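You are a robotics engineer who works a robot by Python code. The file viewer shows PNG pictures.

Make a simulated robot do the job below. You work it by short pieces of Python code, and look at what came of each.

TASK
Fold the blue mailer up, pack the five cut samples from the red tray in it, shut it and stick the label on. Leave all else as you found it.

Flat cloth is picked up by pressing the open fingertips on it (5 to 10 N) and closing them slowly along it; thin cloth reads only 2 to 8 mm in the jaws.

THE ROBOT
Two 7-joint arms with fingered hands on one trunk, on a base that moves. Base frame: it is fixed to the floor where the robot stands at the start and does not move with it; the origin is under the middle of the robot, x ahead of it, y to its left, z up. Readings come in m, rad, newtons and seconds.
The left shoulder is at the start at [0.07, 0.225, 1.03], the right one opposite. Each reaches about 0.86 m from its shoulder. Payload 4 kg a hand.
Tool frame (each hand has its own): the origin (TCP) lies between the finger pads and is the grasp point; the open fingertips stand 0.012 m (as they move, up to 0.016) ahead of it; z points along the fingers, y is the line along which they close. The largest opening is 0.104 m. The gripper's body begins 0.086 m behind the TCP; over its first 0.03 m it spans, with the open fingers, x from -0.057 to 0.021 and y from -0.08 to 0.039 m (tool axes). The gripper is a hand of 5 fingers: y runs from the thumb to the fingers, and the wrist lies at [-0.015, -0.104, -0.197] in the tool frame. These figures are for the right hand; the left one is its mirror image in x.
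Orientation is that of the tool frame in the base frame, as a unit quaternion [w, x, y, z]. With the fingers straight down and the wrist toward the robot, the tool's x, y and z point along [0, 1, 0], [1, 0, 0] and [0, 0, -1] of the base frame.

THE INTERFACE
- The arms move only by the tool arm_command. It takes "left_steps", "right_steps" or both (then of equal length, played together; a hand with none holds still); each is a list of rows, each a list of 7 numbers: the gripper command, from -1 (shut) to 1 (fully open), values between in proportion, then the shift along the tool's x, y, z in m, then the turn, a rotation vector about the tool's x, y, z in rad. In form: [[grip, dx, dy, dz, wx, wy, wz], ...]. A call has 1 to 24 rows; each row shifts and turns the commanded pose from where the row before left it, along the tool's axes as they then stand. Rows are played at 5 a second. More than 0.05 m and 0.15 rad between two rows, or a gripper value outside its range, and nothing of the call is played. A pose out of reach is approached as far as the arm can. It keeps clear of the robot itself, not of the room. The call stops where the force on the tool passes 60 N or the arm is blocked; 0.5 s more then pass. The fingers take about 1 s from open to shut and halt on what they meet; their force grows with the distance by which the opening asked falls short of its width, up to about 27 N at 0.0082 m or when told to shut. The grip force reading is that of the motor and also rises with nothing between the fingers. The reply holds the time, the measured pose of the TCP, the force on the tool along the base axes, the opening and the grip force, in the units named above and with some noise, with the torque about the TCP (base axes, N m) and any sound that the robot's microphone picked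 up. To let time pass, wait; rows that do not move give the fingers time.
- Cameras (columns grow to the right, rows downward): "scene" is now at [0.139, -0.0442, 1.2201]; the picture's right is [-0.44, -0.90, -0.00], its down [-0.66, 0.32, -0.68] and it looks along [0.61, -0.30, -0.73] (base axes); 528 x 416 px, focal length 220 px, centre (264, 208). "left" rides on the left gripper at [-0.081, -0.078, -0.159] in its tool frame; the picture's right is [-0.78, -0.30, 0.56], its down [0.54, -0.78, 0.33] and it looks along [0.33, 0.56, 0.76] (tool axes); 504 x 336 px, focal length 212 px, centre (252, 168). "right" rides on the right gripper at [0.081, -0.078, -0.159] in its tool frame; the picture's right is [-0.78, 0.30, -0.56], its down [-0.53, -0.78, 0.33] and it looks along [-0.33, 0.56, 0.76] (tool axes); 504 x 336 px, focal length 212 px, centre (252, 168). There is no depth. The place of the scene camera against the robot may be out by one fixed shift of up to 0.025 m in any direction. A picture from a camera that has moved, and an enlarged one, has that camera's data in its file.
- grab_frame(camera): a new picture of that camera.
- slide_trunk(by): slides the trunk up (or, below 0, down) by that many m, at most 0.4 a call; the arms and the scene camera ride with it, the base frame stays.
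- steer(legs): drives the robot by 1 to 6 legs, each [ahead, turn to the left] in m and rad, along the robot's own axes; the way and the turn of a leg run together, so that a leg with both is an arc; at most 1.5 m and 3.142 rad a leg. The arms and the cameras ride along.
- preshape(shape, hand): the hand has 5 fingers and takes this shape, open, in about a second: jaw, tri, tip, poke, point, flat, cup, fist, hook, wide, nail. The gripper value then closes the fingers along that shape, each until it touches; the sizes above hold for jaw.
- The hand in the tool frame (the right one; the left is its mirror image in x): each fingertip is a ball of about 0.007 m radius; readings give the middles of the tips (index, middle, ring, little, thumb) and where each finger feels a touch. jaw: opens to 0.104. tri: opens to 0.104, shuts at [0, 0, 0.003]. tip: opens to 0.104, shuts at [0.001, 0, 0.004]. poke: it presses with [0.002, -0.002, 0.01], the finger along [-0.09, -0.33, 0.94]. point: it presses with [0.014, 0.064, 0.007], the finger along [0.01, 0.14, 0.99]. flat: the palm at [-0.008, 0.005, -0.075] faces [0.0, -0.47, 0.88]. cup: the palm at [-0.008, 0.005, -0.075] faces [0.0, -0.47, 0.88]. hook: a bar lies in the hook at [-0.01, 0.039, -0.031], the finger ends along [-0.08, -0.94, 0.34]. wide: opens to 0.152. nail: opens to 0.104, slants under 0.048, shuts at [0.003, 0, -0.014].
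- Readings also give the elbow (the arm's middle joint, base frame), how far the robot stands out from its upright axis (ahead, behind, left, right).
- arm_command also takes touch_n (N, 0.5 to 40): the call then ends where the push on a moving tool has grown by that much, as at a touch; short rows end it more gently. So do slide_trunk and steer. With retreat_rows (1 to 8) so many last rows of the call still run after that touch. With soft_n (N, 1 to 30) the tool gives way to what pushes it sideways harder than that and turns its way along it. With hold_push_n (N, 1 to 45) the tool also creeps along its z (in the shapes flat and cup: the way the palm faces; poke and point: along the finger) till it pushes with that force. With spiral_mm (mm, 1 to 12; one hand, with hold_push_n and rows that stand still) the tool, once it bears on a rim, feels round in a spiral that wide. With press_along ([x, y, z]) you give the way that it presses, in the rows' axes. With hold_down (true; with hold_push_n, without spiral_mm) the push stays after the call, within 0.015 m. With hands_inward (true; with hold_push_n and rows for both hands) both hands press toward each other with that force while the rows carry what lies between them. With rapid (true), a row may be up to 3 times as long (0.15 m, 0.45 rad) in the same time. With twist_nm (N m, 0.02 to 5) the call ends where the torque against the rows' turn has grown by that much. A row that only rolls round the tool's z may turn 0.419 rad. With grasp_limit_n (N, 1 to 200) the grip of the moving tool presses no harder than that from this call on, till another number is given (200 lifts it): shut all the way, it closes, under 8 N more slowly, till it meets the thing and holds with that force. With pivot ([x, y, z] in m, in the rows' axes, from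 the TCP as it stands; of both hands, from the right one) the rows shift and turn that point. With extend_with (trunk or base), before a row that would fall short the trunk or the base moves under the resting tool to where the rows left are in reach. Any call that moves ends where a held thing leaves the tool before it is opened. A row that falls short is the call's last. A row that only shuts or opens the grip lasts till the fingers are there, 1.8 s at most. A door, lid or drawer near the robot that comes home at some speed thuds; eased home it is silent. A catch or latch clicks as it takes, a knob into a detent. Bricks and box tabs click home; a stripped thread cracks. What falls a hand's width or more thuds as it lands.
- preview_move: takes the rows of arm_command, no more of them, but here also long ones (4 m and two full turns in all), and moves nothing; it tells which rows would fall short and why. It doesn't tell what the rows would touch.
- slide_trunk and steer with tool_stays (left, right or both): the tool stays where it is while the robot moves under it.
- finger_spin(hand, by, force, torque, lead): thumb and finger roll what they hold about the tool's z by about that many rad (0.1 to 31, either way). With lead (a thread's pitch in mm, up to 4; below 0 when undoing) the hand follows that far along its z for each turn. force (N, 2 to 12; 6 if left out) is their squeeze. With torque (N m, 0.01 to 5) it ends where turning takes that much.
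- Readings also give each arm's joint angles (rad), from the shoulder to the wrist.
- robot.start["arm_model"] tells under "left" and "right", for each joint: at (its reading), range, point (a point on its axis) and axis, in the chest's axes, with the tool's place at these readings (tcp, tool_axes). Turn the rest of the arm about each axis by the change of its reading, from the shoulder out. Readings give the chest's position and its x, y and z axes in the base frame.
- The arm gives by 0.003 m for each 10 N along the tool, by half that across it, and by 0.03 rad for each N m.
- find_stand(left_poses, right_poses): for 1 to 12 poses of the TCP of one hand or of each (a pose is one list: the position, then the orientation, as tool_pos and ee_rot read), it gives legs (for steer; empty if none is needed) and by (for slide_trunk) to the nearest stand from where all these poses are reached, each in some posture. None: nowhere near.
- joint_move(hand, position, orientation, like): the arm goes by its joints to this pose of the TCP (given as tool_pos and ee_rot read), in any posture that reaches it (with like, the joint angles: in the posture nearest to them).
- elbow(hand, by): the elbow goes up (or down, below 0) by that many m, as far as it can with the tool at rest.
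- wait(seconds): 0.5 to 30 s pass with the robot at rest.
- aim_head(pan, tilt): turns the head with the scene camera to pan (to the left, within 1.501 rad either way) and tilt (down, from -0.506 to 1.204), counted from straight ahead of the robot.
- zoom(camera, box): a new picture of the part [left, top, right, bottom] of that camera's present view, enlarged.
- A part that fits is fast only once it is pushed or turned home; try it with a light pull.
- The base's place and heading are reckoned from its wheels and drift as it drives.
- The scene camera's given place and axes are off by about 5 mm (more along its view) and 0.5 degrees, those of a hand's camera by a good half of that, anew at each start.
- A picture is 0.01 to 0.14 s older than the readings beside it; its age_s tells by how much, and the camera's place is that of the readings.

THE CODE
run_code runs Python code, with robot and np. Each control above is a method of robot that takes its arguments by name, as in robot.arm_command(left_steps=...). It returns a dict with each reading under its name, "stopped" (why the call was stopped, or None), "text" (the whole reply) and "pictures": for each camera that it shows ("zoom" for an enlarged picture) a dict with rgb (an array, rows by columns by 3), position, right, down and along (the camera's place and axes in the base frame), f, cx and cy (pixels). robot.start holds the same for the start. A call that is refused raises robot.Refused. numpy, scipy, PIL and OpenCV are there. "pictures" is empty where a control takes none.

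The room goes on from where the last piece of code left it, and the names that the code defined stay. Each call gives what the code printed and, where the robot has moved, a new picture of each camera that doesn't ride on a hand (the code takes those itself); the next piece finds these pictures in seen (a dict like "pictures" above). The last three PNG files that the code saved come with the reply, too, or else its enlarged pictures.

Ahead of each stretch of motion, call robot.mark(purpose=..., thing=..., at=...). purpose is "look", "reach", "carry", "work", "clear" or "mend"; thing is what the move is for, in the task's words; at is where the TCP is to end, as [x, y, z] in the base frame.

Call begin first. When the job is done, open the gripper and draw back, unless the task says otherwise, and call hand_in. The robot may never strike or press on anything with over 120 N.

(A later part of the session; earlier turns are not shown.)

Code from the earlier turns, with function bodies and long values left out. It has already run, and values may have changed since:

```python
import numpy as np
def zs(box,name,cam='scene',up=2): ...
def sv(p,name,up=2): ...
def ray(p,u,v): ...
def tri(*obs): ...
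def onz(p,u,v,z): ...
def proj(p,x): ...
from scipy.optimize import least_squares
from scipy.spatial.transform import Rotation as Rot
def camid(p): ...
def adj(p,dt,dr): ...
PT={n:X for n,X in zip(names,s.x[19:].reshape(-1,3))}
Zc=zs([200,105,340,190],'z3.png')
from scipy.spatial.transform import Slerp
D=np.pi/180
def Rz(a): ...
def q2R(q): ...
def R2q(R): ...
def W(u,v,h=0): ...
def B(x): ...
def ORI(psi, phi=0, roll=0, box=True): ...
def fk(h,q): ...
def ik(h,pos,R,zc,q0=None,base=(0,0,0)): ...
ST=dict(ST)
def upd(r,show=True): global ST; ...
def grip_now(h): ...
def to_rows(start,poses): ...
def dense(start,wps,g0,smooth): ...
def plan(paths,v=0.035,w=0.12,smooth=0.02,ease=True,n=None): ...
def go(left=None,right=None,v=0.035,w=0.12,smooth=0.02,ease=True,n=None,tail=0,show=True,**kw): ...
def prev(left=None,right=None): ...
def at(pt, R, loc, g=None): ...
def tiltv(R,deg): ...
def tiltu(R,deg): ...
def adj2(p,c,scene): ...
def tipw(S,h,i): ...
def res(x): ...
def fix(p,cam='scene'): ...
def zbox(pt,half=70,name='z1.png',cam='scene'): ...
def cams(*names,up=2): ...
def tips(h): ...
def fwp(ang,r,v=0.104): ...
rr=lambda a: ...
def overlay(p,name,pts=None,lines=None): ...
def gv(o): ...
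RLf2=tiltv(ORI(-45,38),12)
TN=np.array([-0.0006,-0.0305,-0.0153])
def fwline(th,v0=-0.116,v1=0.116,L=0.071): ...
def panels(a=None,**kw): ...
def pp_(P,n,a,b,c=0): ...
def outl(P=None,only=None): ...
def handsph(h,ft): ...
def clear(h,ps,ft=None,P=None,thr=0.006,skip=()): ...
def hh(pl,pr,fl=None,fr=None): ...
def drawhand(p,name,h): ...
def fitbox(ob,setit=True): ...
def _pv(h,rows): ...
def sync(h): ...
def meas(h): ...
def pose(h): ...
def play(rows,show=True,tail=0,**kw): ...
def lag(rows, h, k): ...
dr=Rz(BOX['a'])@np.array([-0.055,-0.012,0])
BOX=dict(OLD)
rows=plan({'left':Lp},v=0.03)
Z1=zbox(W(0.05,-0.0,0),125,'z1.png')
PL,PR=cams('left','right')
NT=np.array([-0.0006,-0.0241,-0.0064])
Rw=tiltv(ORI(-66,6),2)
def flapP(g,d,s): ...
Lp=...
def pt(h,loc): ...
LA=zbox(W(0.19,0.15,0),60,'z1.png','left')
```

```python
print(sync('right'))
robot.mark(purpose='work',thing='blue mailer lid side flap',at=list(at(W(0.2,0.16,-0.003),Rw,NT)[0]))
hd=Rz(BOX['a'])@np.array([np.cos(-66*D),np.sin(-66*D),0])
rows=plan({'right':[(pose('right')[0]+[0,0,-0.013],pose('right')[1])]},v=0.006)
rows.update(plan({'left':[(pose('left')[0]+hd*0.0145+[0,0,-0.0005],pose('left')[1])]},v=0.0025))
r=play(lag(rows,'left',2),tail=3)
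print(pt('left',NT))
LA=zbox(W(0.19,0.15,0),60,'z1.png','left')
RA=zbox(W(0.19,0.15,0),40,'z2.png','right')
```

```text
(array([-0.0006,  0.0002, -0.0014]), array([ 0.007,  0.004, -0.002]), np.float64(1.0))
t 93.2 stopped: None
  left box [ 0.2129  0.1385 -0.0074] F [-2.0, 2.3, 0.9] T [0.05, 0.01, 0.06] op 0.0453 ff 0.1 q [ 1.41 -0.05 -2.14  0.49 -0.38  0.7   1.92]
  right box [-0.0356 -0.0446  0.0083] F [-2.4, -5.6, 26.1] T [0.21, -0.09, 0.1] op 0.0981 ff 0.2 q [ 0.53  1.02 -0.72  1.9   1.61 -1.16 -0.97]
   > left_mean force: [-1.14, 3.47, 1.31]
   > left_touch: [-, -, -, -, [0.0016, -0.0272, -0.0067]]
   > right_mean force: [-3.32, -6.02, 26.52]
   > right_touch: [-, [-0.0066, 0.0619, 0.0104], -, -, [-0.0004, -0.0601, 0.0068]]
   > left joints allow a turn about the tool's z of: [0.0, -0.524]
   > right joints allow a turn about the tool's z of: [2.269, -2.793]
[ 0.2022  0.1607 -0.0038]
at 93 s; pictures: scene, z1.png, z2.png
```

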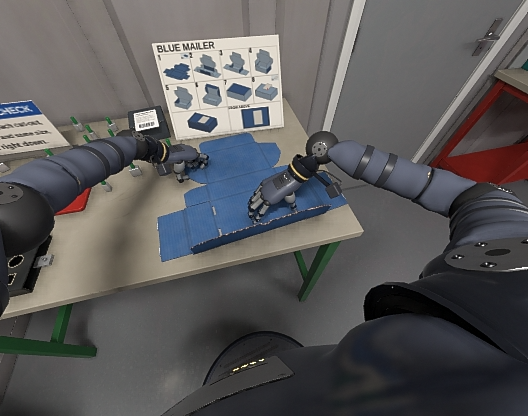

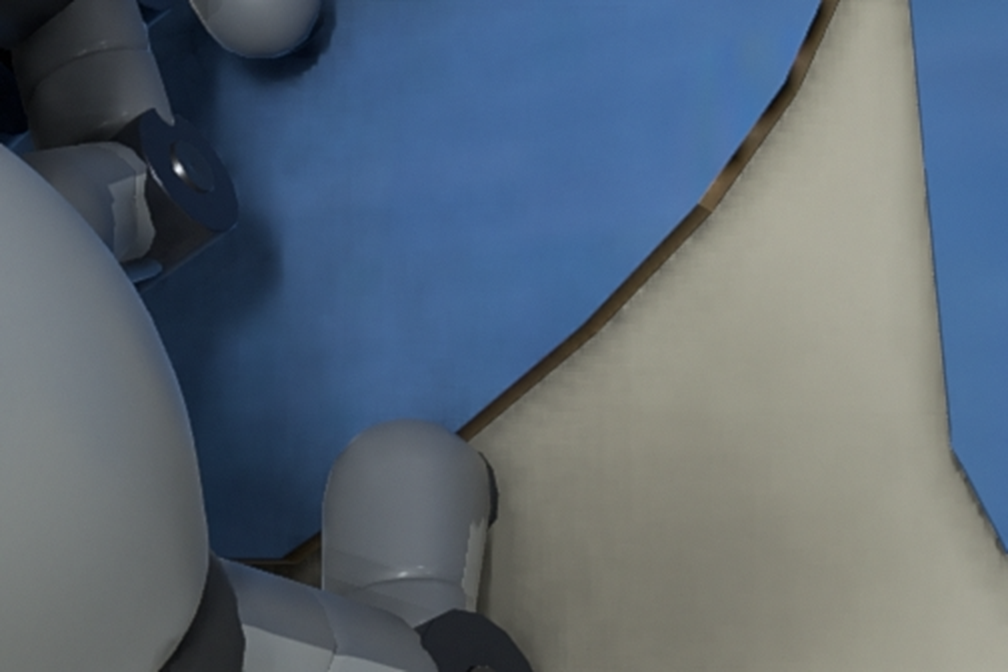

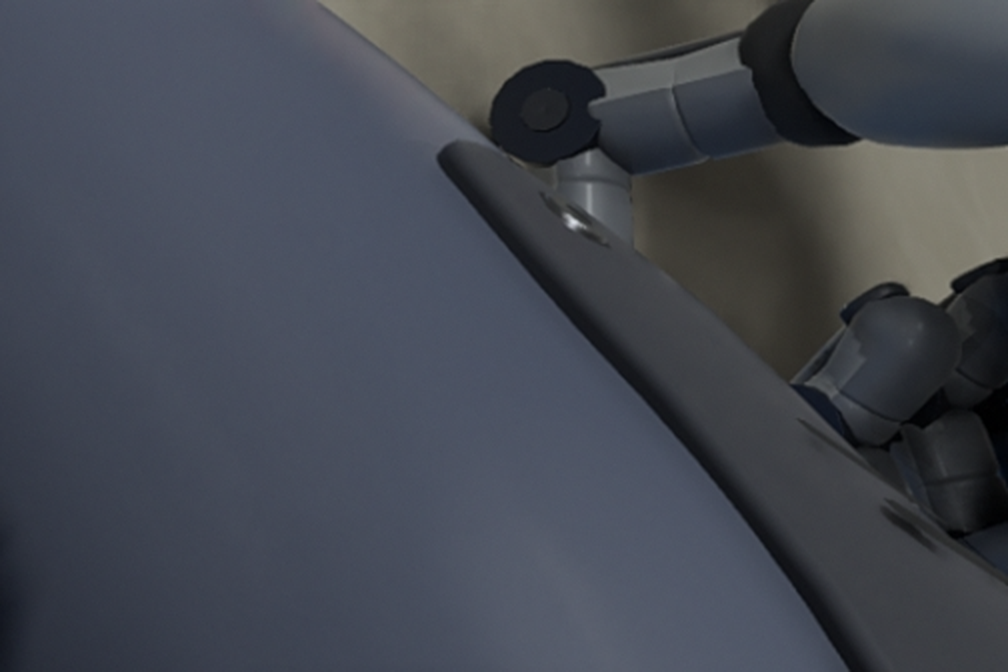

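```python
p0,Rl=pose('left')
r=go(left=[(p0+[0,0,0.006],Rl),(p0+hd*0.002+[0,0,0.017],Rl)],v=0.004,smooth=0.003,tail=3)
print(pt('left',NT))
LA=zbox(W(0.19,0.15,0),80,'z1.png','left')
RA=zbox(W(0.19,0.15,0),70,'z2.png','right')
Z=zbox(W(0.19,0.13,0),45,'z3.png')
```

```text
t 96.0 stopped: None
  left box [0.2134 0.1366 0.0096] F [0.0, -0.3, -0.2] T [0.0, 0.01, 0.02] op 0.0448 ff 0.1 q [ 1.45 -0.02 -2.1   0.55 -0.45  0.69  1.98]
  right box [-0.0339 -0.0442  0.0073] F [-2.3, -7.4, 26.1] T [0.38, -0.13, 0.09] op 0.0948 ff 0.2 q [ 0.53  1.02 -0.72  1.9   1.62 -1.16 -0.97]
   > left_mean force: [0.4, 0.17, 0.13]
   > right_mean force: [-2.32, -6.62, 26.52]
   > right_touch: [-, [-0.0079, 0.0624, 0.0105], -, -, [0.0001, -0.0587, 0.0064]]
   > left joints allow a turn about the tool's z of: [0.0, -0.524]
[0.2027 0.1588 0.0132]
at 100 s; pictures: scene, z1.png, z2.png, z3.png
```

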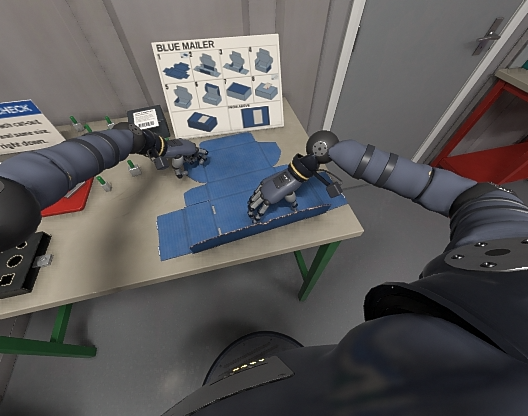

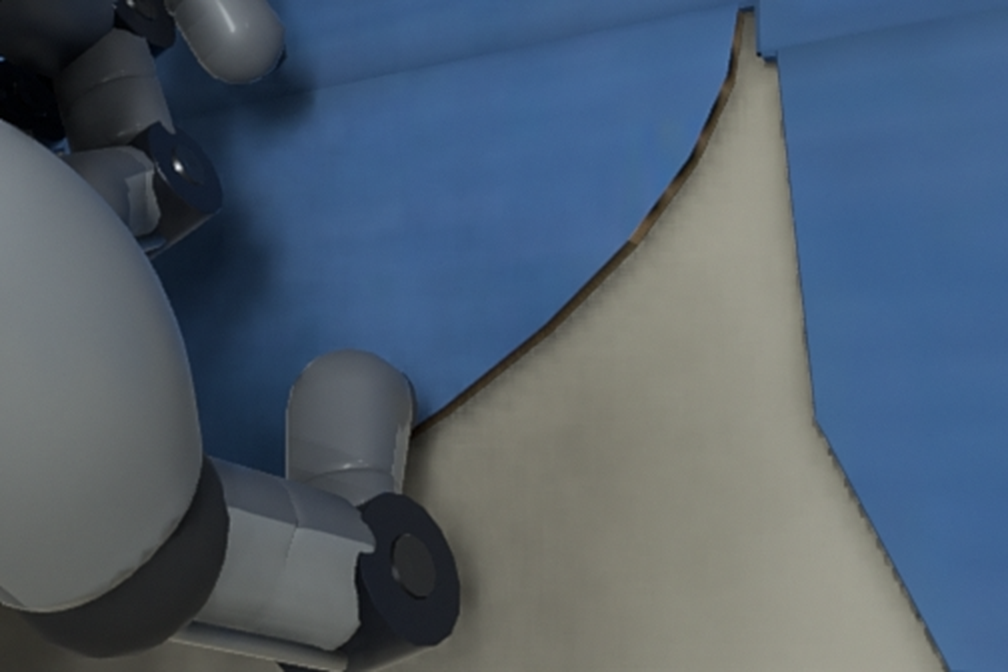

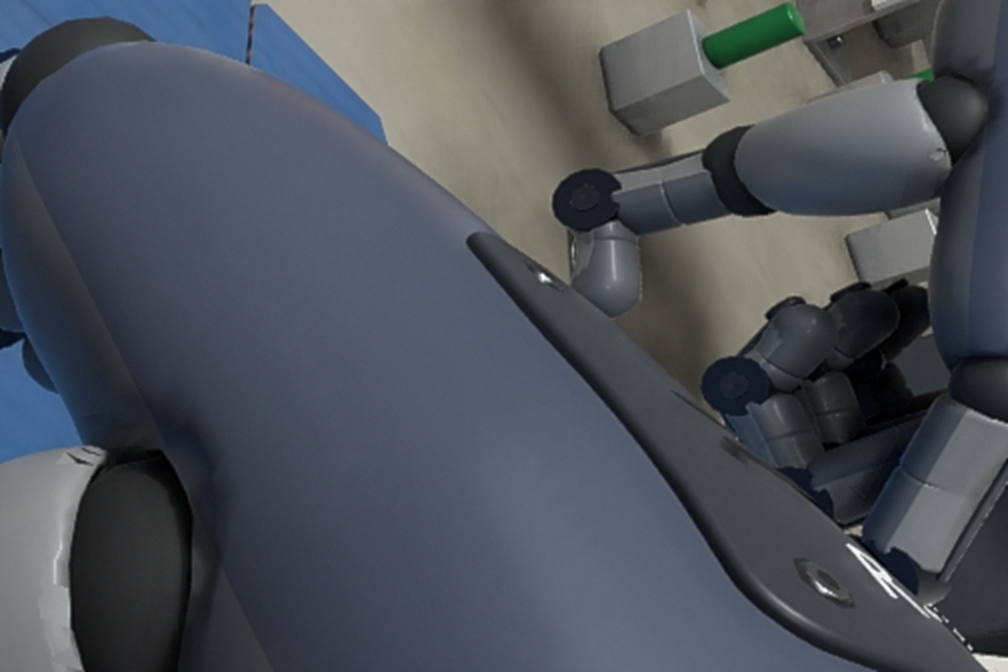

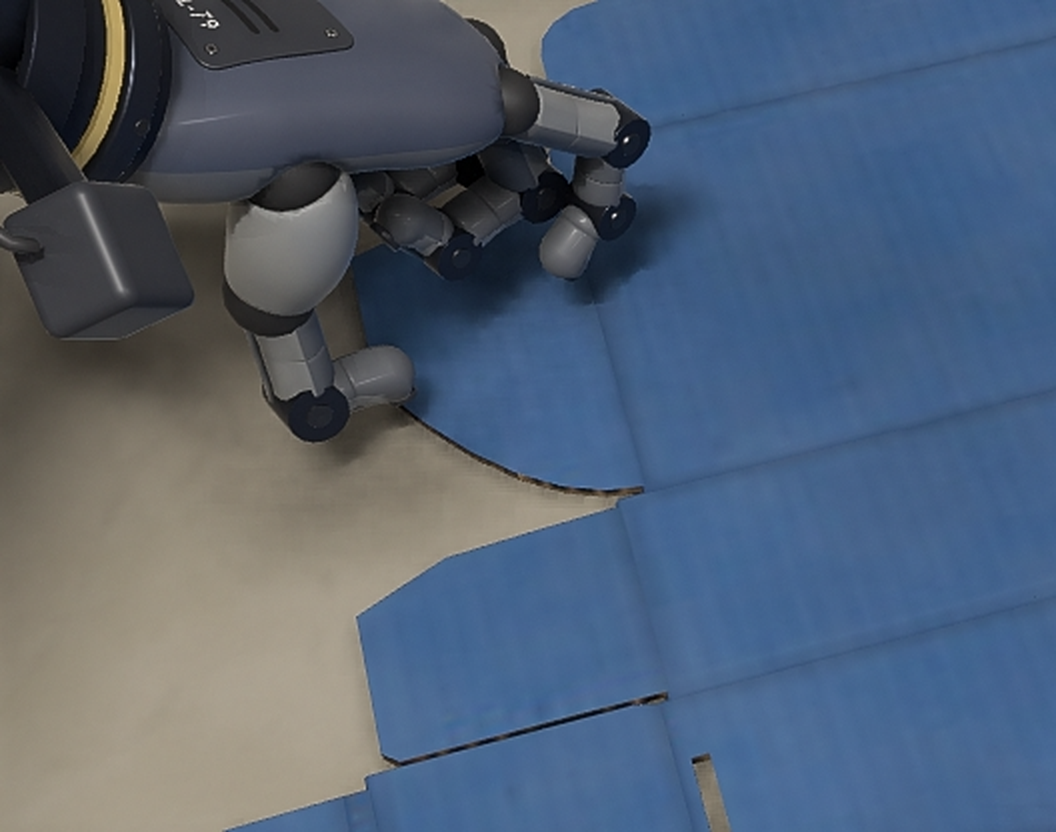

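```python
Z1=zbox(W(0.05,-0.0,0),125,'z1.png');overlay(Z1,'z1.png',lines=outl())
def rotpose(ps,axis_pt,axis,deg):
    Rm=Rot.from_rotvec(np.array(axis)/np.linalg.norm(axis)*deg*D).as_matrix()
    return (axis_pt+Rm@(ps[0]-axis_pt),Rm@ps[1])+tuple(ps[2:])
Ub=Rz(BOX['a'])[:,0];Vb=Rz(BOX['a'])[:,1]
for name,Rg in(('h0',ORI(0,5)),('h180',tiltu(ORI(180,-8),20)),('h180b',tiltu(ORI(180,-8),0))):
    g=(W(-0.087,0.04,0.042),Rg)
    up=rotpose(g,W(0,-0.2,0),Ub,10);up=(up[0]+[-0.04,-0.01,0.01],up[1])
    print(name)
    for p_ in(g,up):
        q,e,mg,el=ik('right',p_[0],p_[1],1.21,ST['right_joint angles']);print('  ',q.round(2),round(e,2),round(mg,2),el.round(2))
    mid=Slerp([0,1],Rot.from_matrix([pose('right')[1],Rg]))(0.5).as_matrix()
    prev(right=[(W(-0.03,-0.04,0.1),mid),(W(-0.095,0.04,0.11),Rg),g,up])
```

```text
h0
   [ 1.09  0.78 -1.63  2.49  0.32 -1.73  1.71] 0.04 0.02 [ 0.29 -0.44  1.09]
   [ 1.03  0.93 -1.29  2.51  0.68 -1.62  1.58] 16.25 0.0 [ 0.26 -0.48  1.1 ]
right hand would fall short: row 2, 3, 4 (row 2: joint 4 at its end (1 is at the shoulder); short by 0.055 m and 0.419 rad; the last pose is in reach with the trunk moved by 0.15 m; with extend_with the robot looks for a place from which the rows are in reach)
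right fingertips at the last pose, as now bent (base frame): [[0.402, -0.147, 0.959], [0.402, -0.164, 0.957], [0.4, -0.181, 0.957], [0.396, -0.199, 0.972], [0.284, -0.144, 0.951]]
h180
   [ 1.22  0.83 -1.46  1.91  1.91 -1.45 -2.14] 0.01 0.56 [ 0.29 -0.45  1.13]
   [ 1.1   1.04 -1.23  2.11  2.02 -1.45 -2.21] 0.01 0.4 [ 0.24 -0.5   1.13]
every row is in reach
right fingertips at the last pose, as now bent (base frame): [[0.287, -0.144, 0.944], [0.287, -0.129, 0.951], [0.288, -0.116, 0.963], [0.287, -0.113, 0.987], [0.403, -0.157, 0.964]]
h180b
   [ 1.46  0.62 -1.72  1.85  1.91 -1.53 -1.87] 0.01 0.48 [ 0.35 -0.4   1.17]
   [ 1.46  0.86 -1.59  2.1   1.99 -1.5  -1.91] 0.01 0.42 [ 0.3  -0.46  1.18]
every row is in reach
right fingertips at the last pose, as now bent (base frame): [[0.287, -0.149, 0.944], [0.287, -0.132, 0.946], [0.288, -0.116, 0.953], [0.288, -0.104, 0.975], [0.403, -0.154, 0.965]]
at 106 s; pictures: scene, z1.png
```

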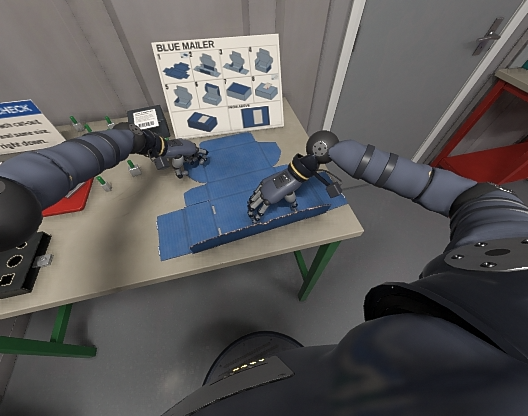

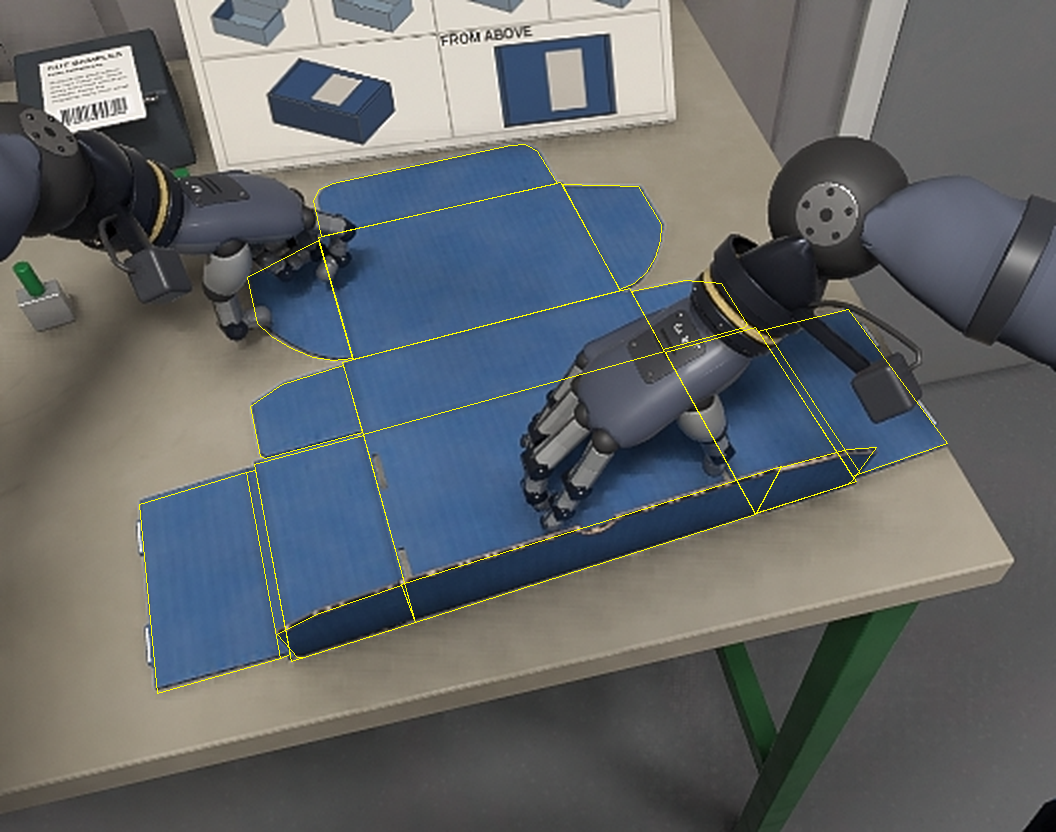

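```python
ZT=0.8604
PEG=[]
for b,t in(((984,563),(1006,446)),((673,592),(680,470)),((453,600),(452,482)),((656,385),(660,284)),((510,370),(511,268))):
    p=fix(Zc);X=onz(p,b[0]/2,b[1]/2,ZT);o,d=ray(p,t[0]/2,t[1]/2);s_=((X-o)[:2]@d[:2])/(d[:2]@d[:2]);print(X.round(3),round((o+s_*d)[2]-ZT,3));PEG.append(X)
def pegclear(h,ps,ft=None):
    S=handsph(h,ST[h+'_fingertips'] if ft is None else ft);X=ps[0]+S[:,:3]@ps[1].T;m=9
    for P_ in PEG:
        dz=np.maximum(X[:,2]-(ZT+0.06),0);dxy=np.maximum(np.linalg.norm(X[:,:2]-P_[:2],axis=1)-0.016,0);m=min(m,(np.hypot(dz,dxy)-S[:,3]).min())
    return round(m*1000)
B_OLD=dict(BOX)
B_NEW={'o':BOX['o']+Rz(BOX['a'])@np.array([-0.04,-0.012,0]),'a':BOX['a']+3*D}
BOX=dict(B_NEW)
print('table',B(PT['tab']).round(3),B(PT['te2']).round(3),B(PT['tableEdge']).round(3))
Rh=tiltv(ORI(-82,40),12)
for v_ in(0.225,0.19,0.152):
    ps=at(W(0.245,v_,0.026),Rh,TN);print(v_,ik('left',ps[0],ps[1],1.21,ST['left_joint angles'])[:3],pegclear('left',ps),clear('left',ps,skip=('dL','lid')))
def hook(th,d=0.093,s=0.044,el=True):
    # thumb tip centre under the dust flap for a back crease at th (elastic bends included)
    k=min(1,(th+8)/44);kw=dict(back=th,lid=22*k,dL=18*k);P=panels(**kw)
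    return pp_(P,'dL',s,d,-0.010),P
RHOLD=(W(-0.022,-0.035,0.010),tiltv(ORI(90),15))
for th,phi,rl in((10,42,12),(25,48,18),(45,52,25),(65,55,32),(80,55,38),(95,55,45)):
    X,P=hook(th);ps=at(X,tiltv(ORI(-86,phi),rl),TN)
    q=ik('left',ps[0],ps[1],1.21,ST['left_joint angles'])
    print(th,B(X).round(3),q[0].round(2),round(q[1],2),clear('left',ps,P=P),'|R',clear('right',RHOLD,P=P,skip=('base',)),hh(ps,RHOLD))
BOX=dict(B_OLD)
```

```text
[0.836 0.001 0.86 ] 0.056
[0.77  0.128 0.86 ] 0.057
[0.735 0.218 0.86 ] 0.055
[0.98  0.183 0.86 ] 0.054
[0.976 0.263 0.86 ] 0.055
table [-0.138 -0.24   0.   ] [-0.067  0.205 -0.003] [-0.044  0.314 -0.003]
0.225 (array([ 1.09374871,  0.22228867, -1.18625407,  0.53932513, -0.55025768,
        1.0856503 ,  1.16038485]), np.float64(0.02056017372918044), np.float64(0.5044151336670938)) 46 
0.19 (array([ 1.10037086,  0.16039673, -1.20458226,  0.52249688, -0.54556204,
        1.03681103,  1.16364675]), np.float64(0.02400680235931104), np.float64(0.48758688444395504)) 54 
0.152 (array([ 1.11430622,  0.07641665, -1.22955112,  0.46596738, -0.52785702,
        1.00049239,  1.15440985]), np.float64(0.038791772773411025), np.float64(0.43105738374798264)) 72 
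10 [0.24  0.153 0.039] [ 1.15  0.05 -1.23  0.4  -0.51  1.12  1.13] 0.07 dL/thumb:2 dL/thumbT:-1 |R table/idx:1 table/thumb:5 hands 221 idx/lit
25 [0.214 0.153 0.093] [ 1.09  0.27 -1.19  0.88 -0.49  0.95  1.15] 0.0 dL/thumb:2 dL/thumbT:-1 |R table/idx:1 table/thumb:5 hands 212 idx/lit
45 [0.163 0.153 0.139] [ 1.01  0.44 -1.11  1.29 -0.54  0.79  1.16] 0.0 dL/mid:5 dL/midT:5 dL/thumb:2 dL/thumbT:-1 |R table/idx:1 table/thumb:5 hands 186 idx/palm
65 [0.11  0.153 0.16 ] [ 0.9   0.54 -1.05  1.57 -0.59  0.7   1.11] 0.0 dL/mid:1 dL/midT:4 dL/thumb:2 dL/thumbT:-1 |R table/idx:1 table/thumb:5 hands 163 idx/palm
80 [0.068 0.153 0.163] [ 0.81  0.61 -1.01  1.76 -0.69  0.62  1.08] 0.0 dL/mid:-1 dL/midT:5 dL/thumb:1 dL/thumbT:-1 |R table/idx:1 table/thumb:5 hands 145 idx/palm
95 [0.026 0.153 0.154] [ 0.69  0.65 -0.98  1.92 -0.79  0.57  1.  ] 0.0 dL/mid:-1 dL/thumb:1 dL/thumbT:-1 |R table/idx:1 table/thumb:5 hands 133 idx/palm
at 106 s; pictures: none, as the robot has not moved
```

```python
BOX=dict(B_NEW);Lwait=at(W(0.245,0.228,0.027),Rh,TN);BOX=dict(B_OLD)
Rg=tiltu(ORI(180,-9),8)
Gp=(W(-0.0875,0.03,0.042),Rg,gv(0.045))
robot.mark(purpose='reach',thing='blue mailer front wall',at=list(Gp[0]))
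Rp=[(W(-0.03,-0.04,0.05),ORI(95),0.8),(W(-0.05,-0.015,0.105),ORI(125,-3),0.4),(W(-0.096,0.022,0.108),Rg,gv(0.05)),Gp]
r=go(left=[Lwait],right=Rp,smooth=0.015)
r=play({'right':[[-1,0,0,0,0,0,0]]},grasp_limit_n=20,tail=1)
PL,PR=cams('left','right')
```

```text
t 110.7 stopped: None
  left box [0.1975 0.1965 0.0353] F [-0.2, 0.0, 0.3] T [-0.02, -0.04, 0.01] op 0.0448 ff 0.2 q [ 1.16  0.26 -1.45  0.58 -0.27  1.04  1.1 ]
  right box [-0.0867  0.0292  0.043 ] F [-0.1, 0.9, -0.8] T [-0.02, 0.01, -0.01] op 0.0463 ff 0.1 q [ 1.06  0.71 -1.22  1.91  1.72 -1.74 -1.92]
   > left joints allow a turn about the tool's z of: [0.175, -3.84]
   > right joints allow a turn about the tool's z of: [2.618, -2.443]
t 113.5 stopped: None
  left box [0.1974 0.1963 0.0351] F [-0.1, -0.2, -0.8] T [0.03, -0.04, 0.01] op 0.0448 ff 0.0 q [ 1.16  0.26 -1.45  0.57 -0.27  1.04  1.09]
  right box [-0.0866  0.0291  0.0427] F [-1.1, 0.6, 0.4] T [-0.07, -0.02, 0.06] op 0.0 ff 20.1 q [ 1.06  0.71 -1.22  1.91  1.72 -1.74 -1.92]
   > left_mean force: [0.04, -0.03, -0.13]
   > right_mean force: [-0.04, 0.07, 0.2]
   > right_touch: [[0.0017, -0.0003, 0.0033], [-0.0103, -0.0014, 0.0027], [-0.0279, -0.0021, -0.0005], [-0.042, -0.0026, -0.0118], [-0.0005, -0.0042, 0.0019]]
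   > right joints allow a turn about the tool's z of: [2.618, -2.443]
at 114 s; pictures: scene, left.png, right.png
```

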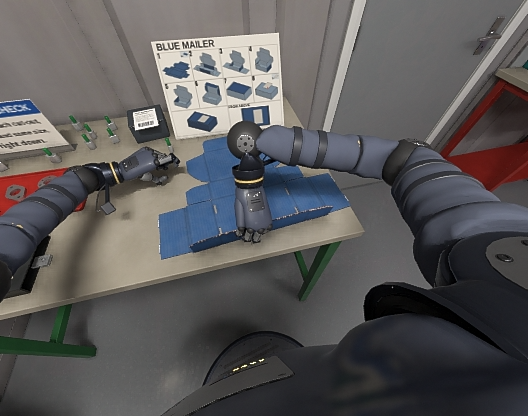

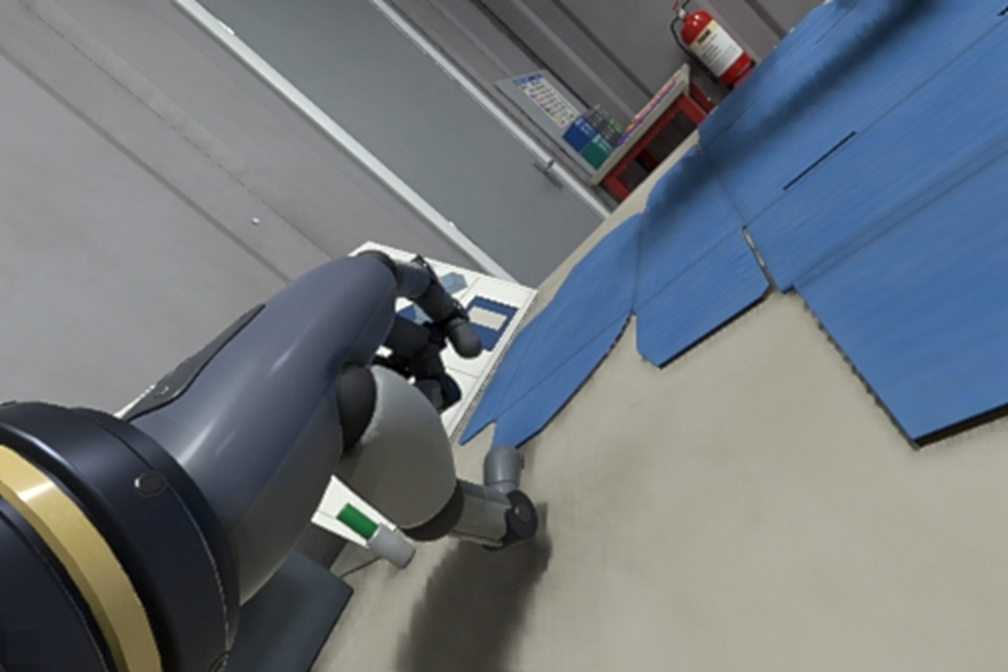

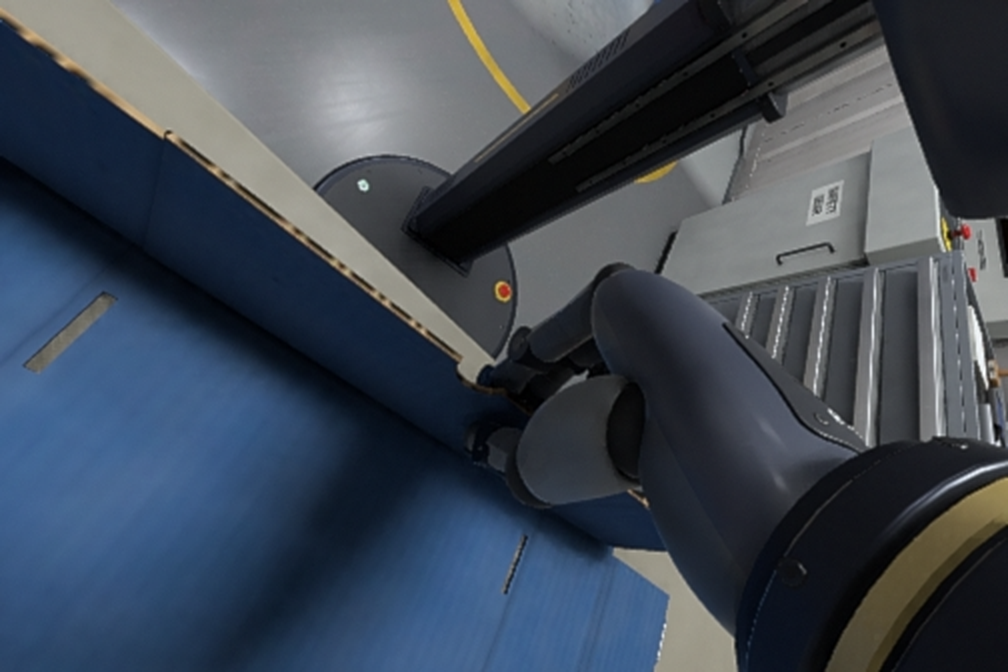

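```python
p0,Rr0=pose('right');gb=B(p0);Rgb=Rz(-BOX['a'])@Rr0
BOX=dict(B_NEW);Ub=Rz(BOX['a'])[:,0];Vb=Rz(BOX['a'])[:,1]
Gnew=(W(*gb),Rz(BOX['a'])@Rgb)
Gup=rotpose(rotpose(Gnew,W(-0.0783,0,0),Vb,-12),W(0,-0.2,0),Ub,8)
robot.mark(purpose='carry',thing='blue mailer',at=list(Gup[0]))
Gm=rotpose(Gnew,W(0,-0.2,0),Ub,2)
r=go(right=[Gm,Gup],v=0.012,w=0.05,smooth=0.015,tail=3)
PL,=cams('left')
Z1=zbox(W(0.05,-0.0,0),125,'z1.png')
```

```text
t 116.2 stopped: None
  left box [0.2479 0.1954 0.0351] F [0.1, 0.2, 0.1] T [-0.01, 0.03, 0.0] op 0.0448 ff 0.1 q [ 1.16  0.26 -1.45  0.57 -0.27  1.04  1.09]
  right box [-0.0959  0.0221  0.0715] F [-1.0, 0.4, -0.3] T [-0.1, 0.03, -0.01] op 0.0 ff 19.8 q [ 1.    0.98 -1.15  2.31  1.65 -1.56 -1.93]
   > left_mean force: [-0.1, -0.02, 0.06]
   > right_mean force: [0.19, -0.06, -0.5]
   > right_touch: [[0.0069, 0.0001, 0.004], [-0.0109, -0.0001, 0.0032], [-0.0255, -0.0025, -0.0003], [-0.0431, -0.0039, -0.0116], [0.0015, -0.0032, 0.0023]]
   > right joints allow a turn about the tool's z of: [1.745, -1.396]
at 116 s; pictures: scene, left.png, z1.png
```

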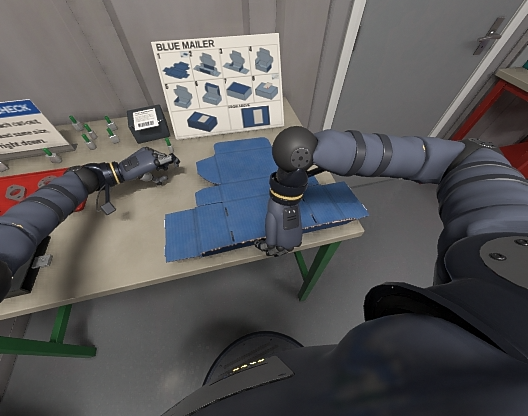

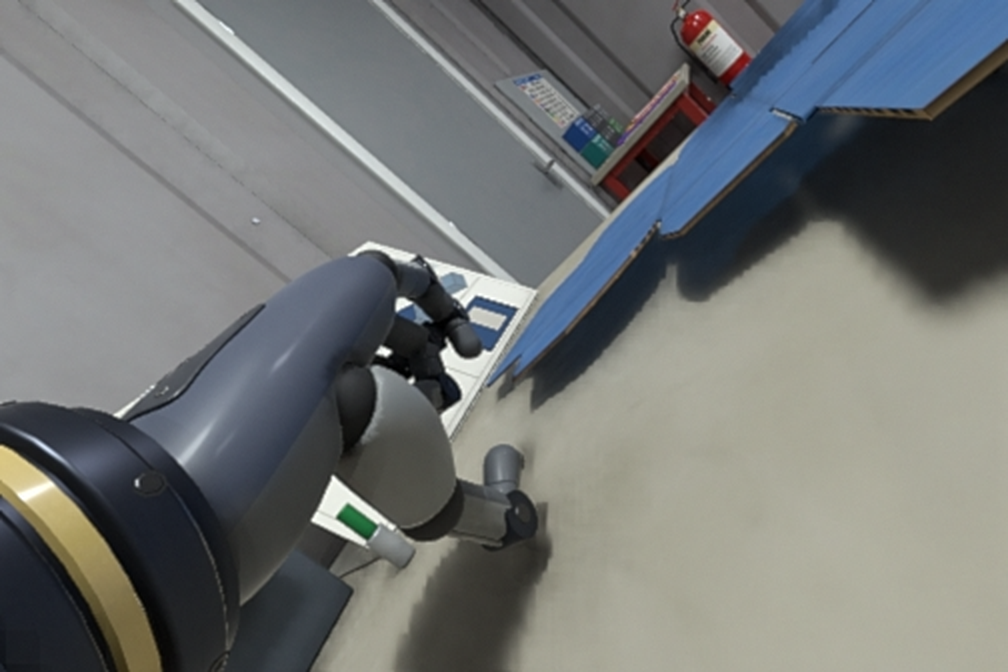

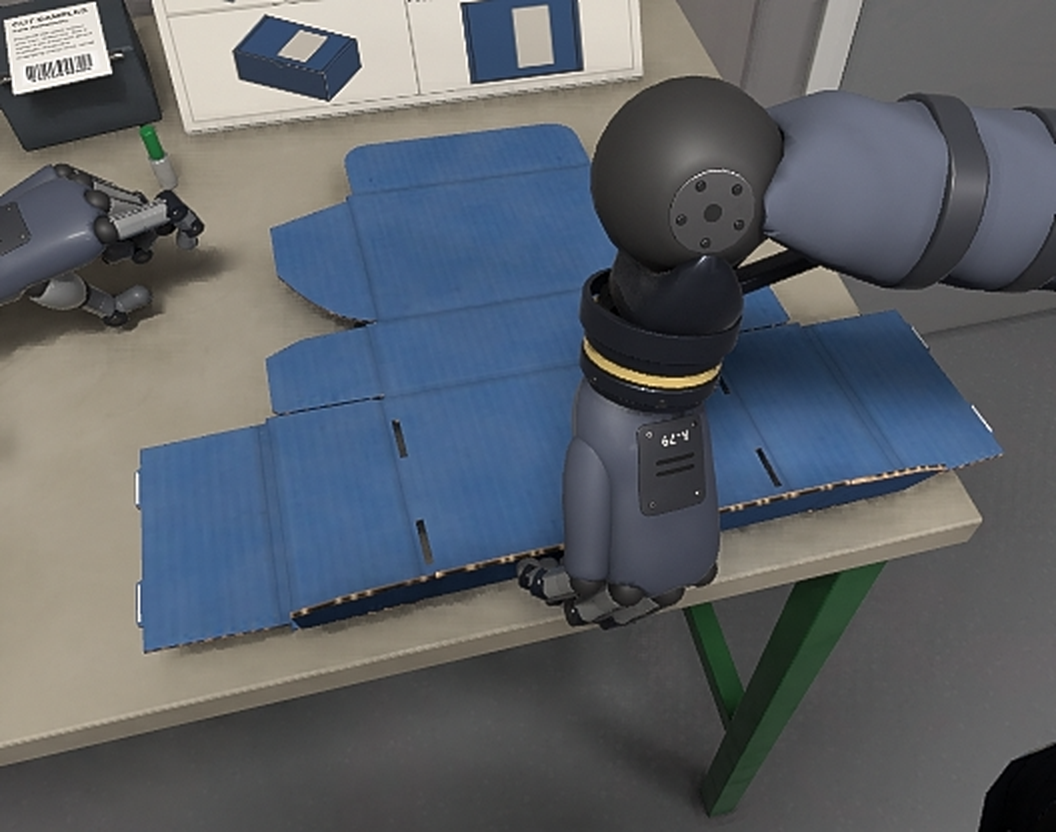

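```python
for n,a,b in(('flapL1',(270,228),(514,374)),('flapL2',(278,278),(566,330)),('earBL',(266,359),(668,235)),('inLB',(141,449),(931,109)),('outLB',(267,418),(806,118))):
    X,e=tri((Z1,a[0]/2,a[1]/2),(PL,b[0]/2,b[1]/2));print(n,B(X).round(4),e)
tips('left')
```

```text
flapL1 [0.2789 0.1223 0.0242] [0.0011 0.0011]
flapL2 [0.2273 0.1293 0.0229] [0.0008 0.0008]
earBL [0.1504 0.1544 0.0285] [0.0026 0.0026]
inLB [0.097  0.2426 0.037 ] [0.0001 0.0001]
outLB [0.0951 0.165  0.0305] [0. 0.]
left tips [[0.2424, 0.1822, 0.0649], [0.2454, 0.2291, 0.0687], [0.2585, 0.2396, 0.0765], [0.2682, 0.2453, 0.0819], [0.2439, 0.2272, 0.0269]]
at 116 s; pictures: none, as the robot has not moved
```

```python
G2=rotpose(rotpose(Gup,W(0,-0.2,0),Ub,6),Gup[0],[0,0,1],4)
G2=(G2[0]+[0,0,0.008],G2[1])
r=go(right=[G2],v=0.012,w=0.05,tail=3)
PL,=cams('left')
Z1=zbox(W(0.05,-0.0,0),125,'z1.png')
```

```text
t 118.0 stopped: None
  left box [0.2478 0.1954 0.0352] F [-0.6, 0.1, -0.2] T [0.01, 0.01, -0.02] op 0.0448 ff 0.1 q [ 1.16  0.26 -1.45  0.57 -0.27  1.04  1.09]
  right box [-0.0955  0.0155  0.1023] F [0.1, 0.1, -0.5] T [0.02, 0.04, -0.06] op 0.0 ff 19.9 q [ 1.01  1.07 -1.06  2.31  1.8  -1.54 -2.09]
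   > left_mean force: [-0.28, -0.12, 0.19]
   > right_mean force: [-0.15, 0.03, -0.73]
   > right_touch: [[0.011, -0.0009, 0.0037], [-0.0109, -0.0022, 0.0024], [-0.0267, -0.0037, -0.0004], [-0.0408, -0.0038, -0.012], [0.0021, -0.0041, 0.0027]]
   > right joints allow a turn about the tool's z of: [1.92, -1.047]
at 118 s; pictures: scene, left.png, z1.png
```

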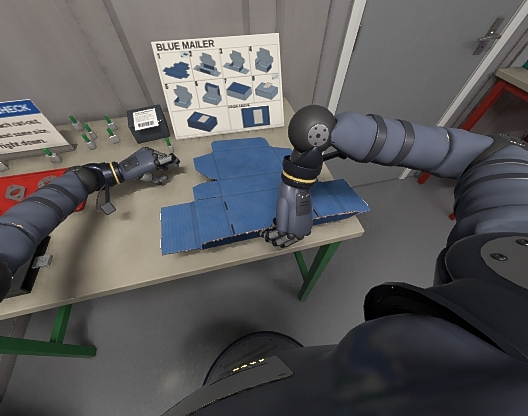

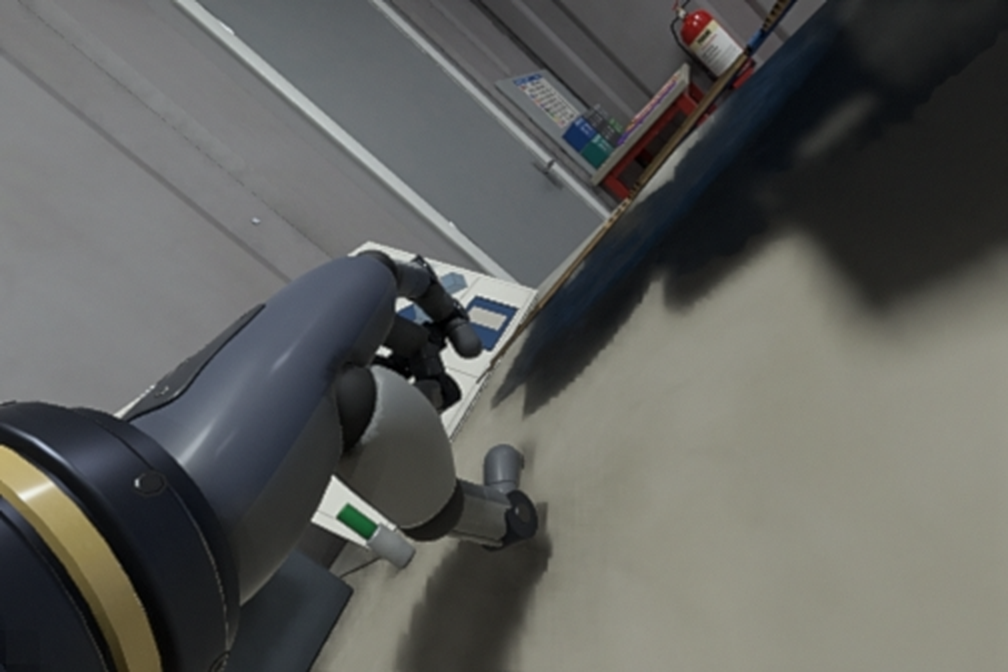

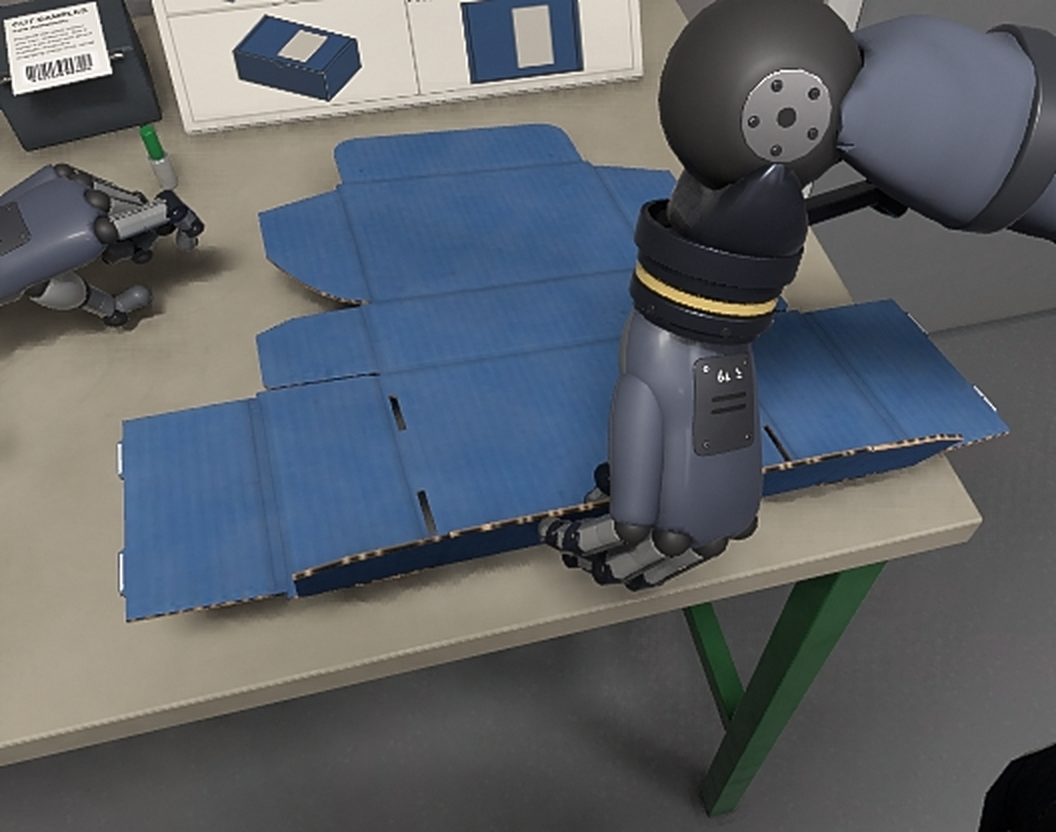

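```python
LA=zs([225,70,345,200],'z1.png','left');LA=fix(LA,'left')
def online(p1,u,v,p2,a,b):
    o,d=ray(p1,u/2,v/2);o2,da=ray(p2,a[0]/2,a[1]/2);_,db=ray(p2,b[0]/2,b[1]/2);n=np.cross(da,db)
    return o+d*((o2-o)@n)/(d@n)
for n,a in(('flapL1',(258,214)),('flapL2',(265,257)),('lidL',(338,184)),('hingeL',(367,301))):
    X=online(Z1,*a,PL,(511,342),(628,200));print(n,B(X).round(4),proj(PL,X)*2)
```

```text
flapL1 [0.2824 0.1277 0.0387] [489.95757308 367.54904964]
flapL2 [0.228  0.1331 0.0441] [537.81082326 309.46494926]
lidL [0.3055 0.0609 0.0281] [505.20180214 349.04566005]
hingeL [0.158  0.0772 0.0431] [632.63650563 194.36588215]
at 118 s; pictures: z1.png
```

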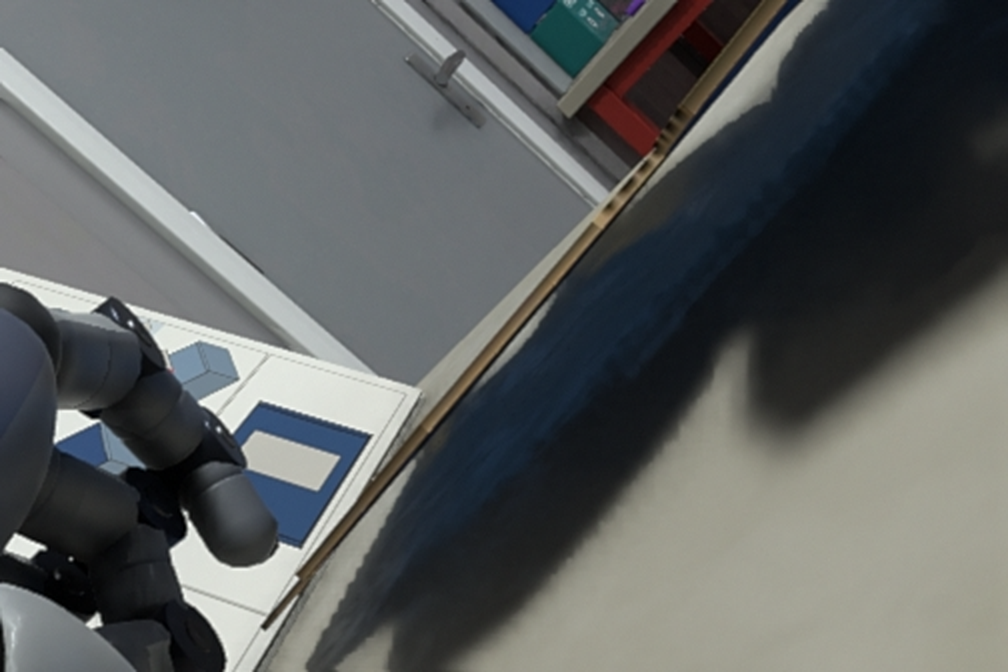

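```python
G3=rotpose(G2,G2[0],[0,0,1],8);G3=(G3[0]-0.008*Ub+0.004*Vb,G3[1])
robot.mark(purpose='reach',thing='blue mailer lid side flap',at=list(at(W(0.245,0.155,0.025),Rh,TN)[0]))
r=go(right=[G3],left=[at(W(0.245,0.195,0.025),Rh,TN)],v=0.012,w=0.04,tail=1)
PL,=cams('left')
Z1=zbox(W(0.05,-0.0,0),125,'z1.png')
```

```text
t 119.4 stopped: None
  left box [0.2488 0.1622 0.0333] F [0.6, -0.6, 0.3] T [0.0, 0.01, 0.01] op 0.0448 ff 0.1 q [ 1.16  0.19 -1.45  0.54 -0.28  1.    1.1 ]
  right box [-0.1042  0.0173  0.0994] F [0.1, -0.9, 0.0] T [-0.03, 0.01, -0.01] op 0.0 ff 20.3 q [ 1.02  1.03 -1.07  2.31  1.82 -1.6  -2.18]
   > right_touch: [[0.0049, -0.0003, 0.0039], [-0.0099, -0.002, 0.0029], [-0.0258, -0.004, 0.0003], -, [-0.0008, -0.0042, 0.0031]]
   > left joints allow a turn about the tool's z of: [0.175, -3.665]
   > right joints allow a turn about the tool's z of: [2.094, -0.873]
at 119 s; pictures: scene, left.png, z1.png
```

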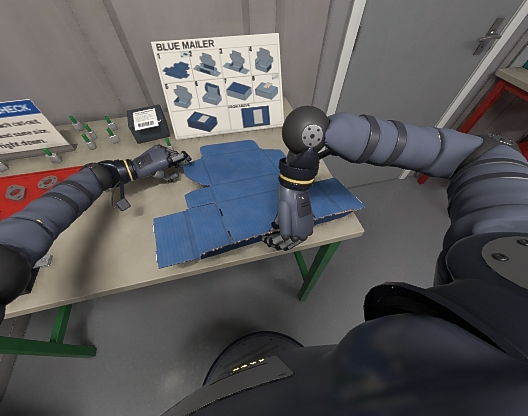

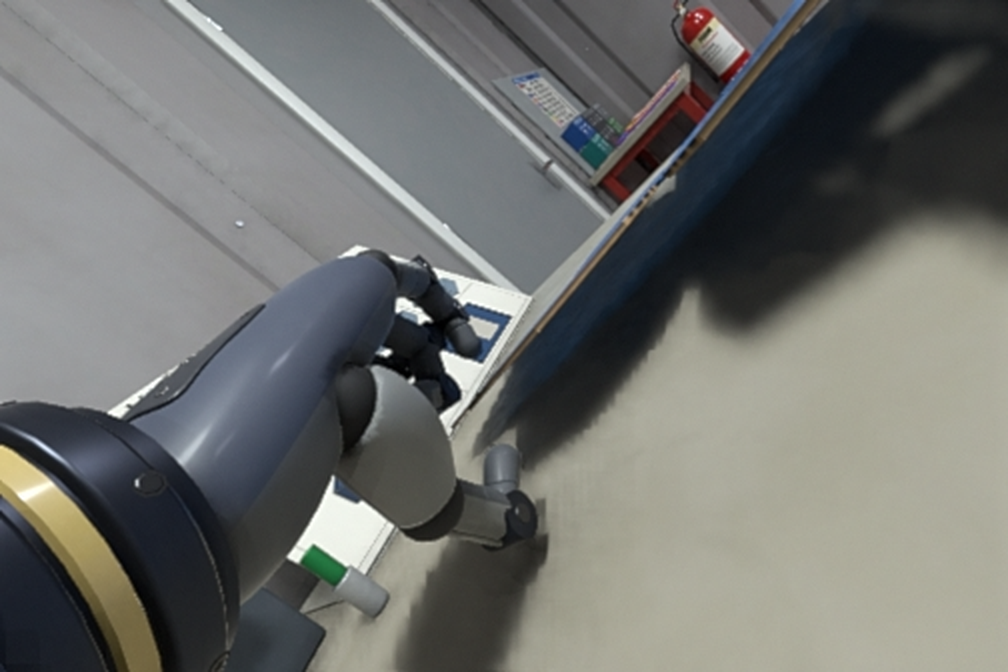

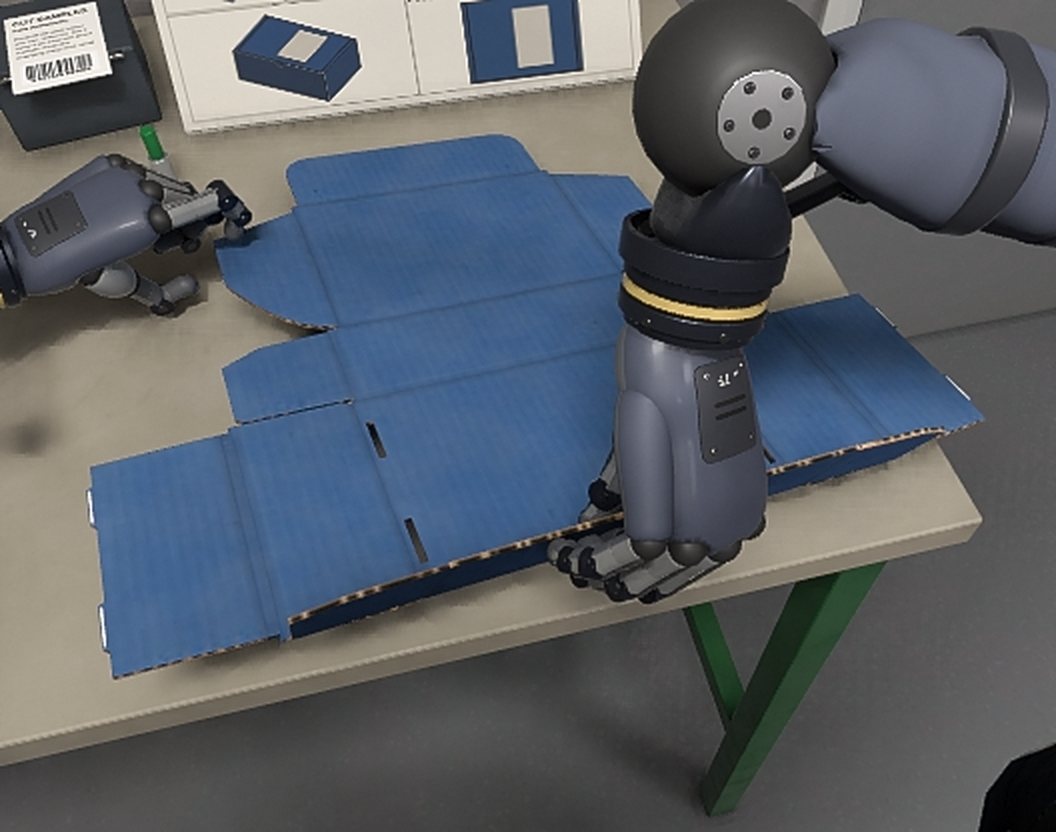

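```python
for n,a in(('flapL1',(214,241)),('flapL2',(225,285))):
    X=online(Z1,*a,PL,(483,388),(612,241));print(n,B(X).round(4),proj(PL,X)*2)
print(tri((Z1,225/2,285/2),(PL,538/2,330/2)))
ob=[((91,467),('iL',0.0712,0.0707)),((113,677),('iL',0.0712,-0.0707)),((376,440),('base',0.0405,0.1122)),((415,540),('base',-0.0407,0.112)),((351,401),('base',0.0783,0.116)),((860,294),('iR',0.0712,0.0707)),((984,420),('iR',0.0712,-0.0707)),((334,327),('lid',0,0.108)),((293,208),('lid',0.147,0.108)),((541,171),('lid',0.147,-0.108)),((214,241),('dL',0.0625,0.118)),((225,285),('dL',0.0625,0.063)),((229,430),('oL',0.076,0.0778))]
def f(x):
    P=panels(back=x[6],lid=x[7],oL=x[8],oR=x[9]);Rm=Rot.from_rotvec(x[3:6]*D).as_matrix();r=[]
    for uv,(n,a,b) in ob:
        o,e,t,_,_=P[n];X=W(*(x[:3]+Rm@(o+a*e+b*t)));r+=list(proj(Z1,X)*2-uv)
        if uv==(225,285):r+=list(proj(PL,X)*2-(538,330))
    return r+list(x[6:]/3)
s=least_squares(f,np.zeros(10));print(s.x.round(4),np.round(s.fun,1));FT=s.x
Rm=Rot.from_rotvec(FT[3:6]*D).as_matrix()
gb=Rm.T@(B(meas('right')[0])-FT[:3]);print('pinch in blank',gb.round(4))
```

```text
flapL1 [0.2579 0.1639 0.0452] [468.4708509  404.62534436]
flapL2 [0.2057 0.1651 0.0492] [534.6137893  329.25396094]
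(array([ 0.6364, -0.0216,  0.9118]), array([0.0007, 0.0007]))
[-1.1000e-02 -4.3000e-03  4.6600e-02  8.1033e+00  6.6120e+00 -3.3450e-01
  6.3840e-01  8.3450e-01 -3.9990e-01  1.9292e+00] [-0.8  0.9 -0.3  0.4 -1.3  0.2 -0.4  1.   1.7 -0.5 -3.2 -0.  -0.6 -1.3
  2.9 -0.9 -2.2 -0.3  5.2  0.4 -0.7  0.5  1.2  1.4 -0.3 -0.3 -0.9 -1.4
  0.2  0.3 -0.1  0.6]
pinch in blank [-0.0987  0.0275  0.0383]
at 119 s; pictures: none, as the robot has not moved
```

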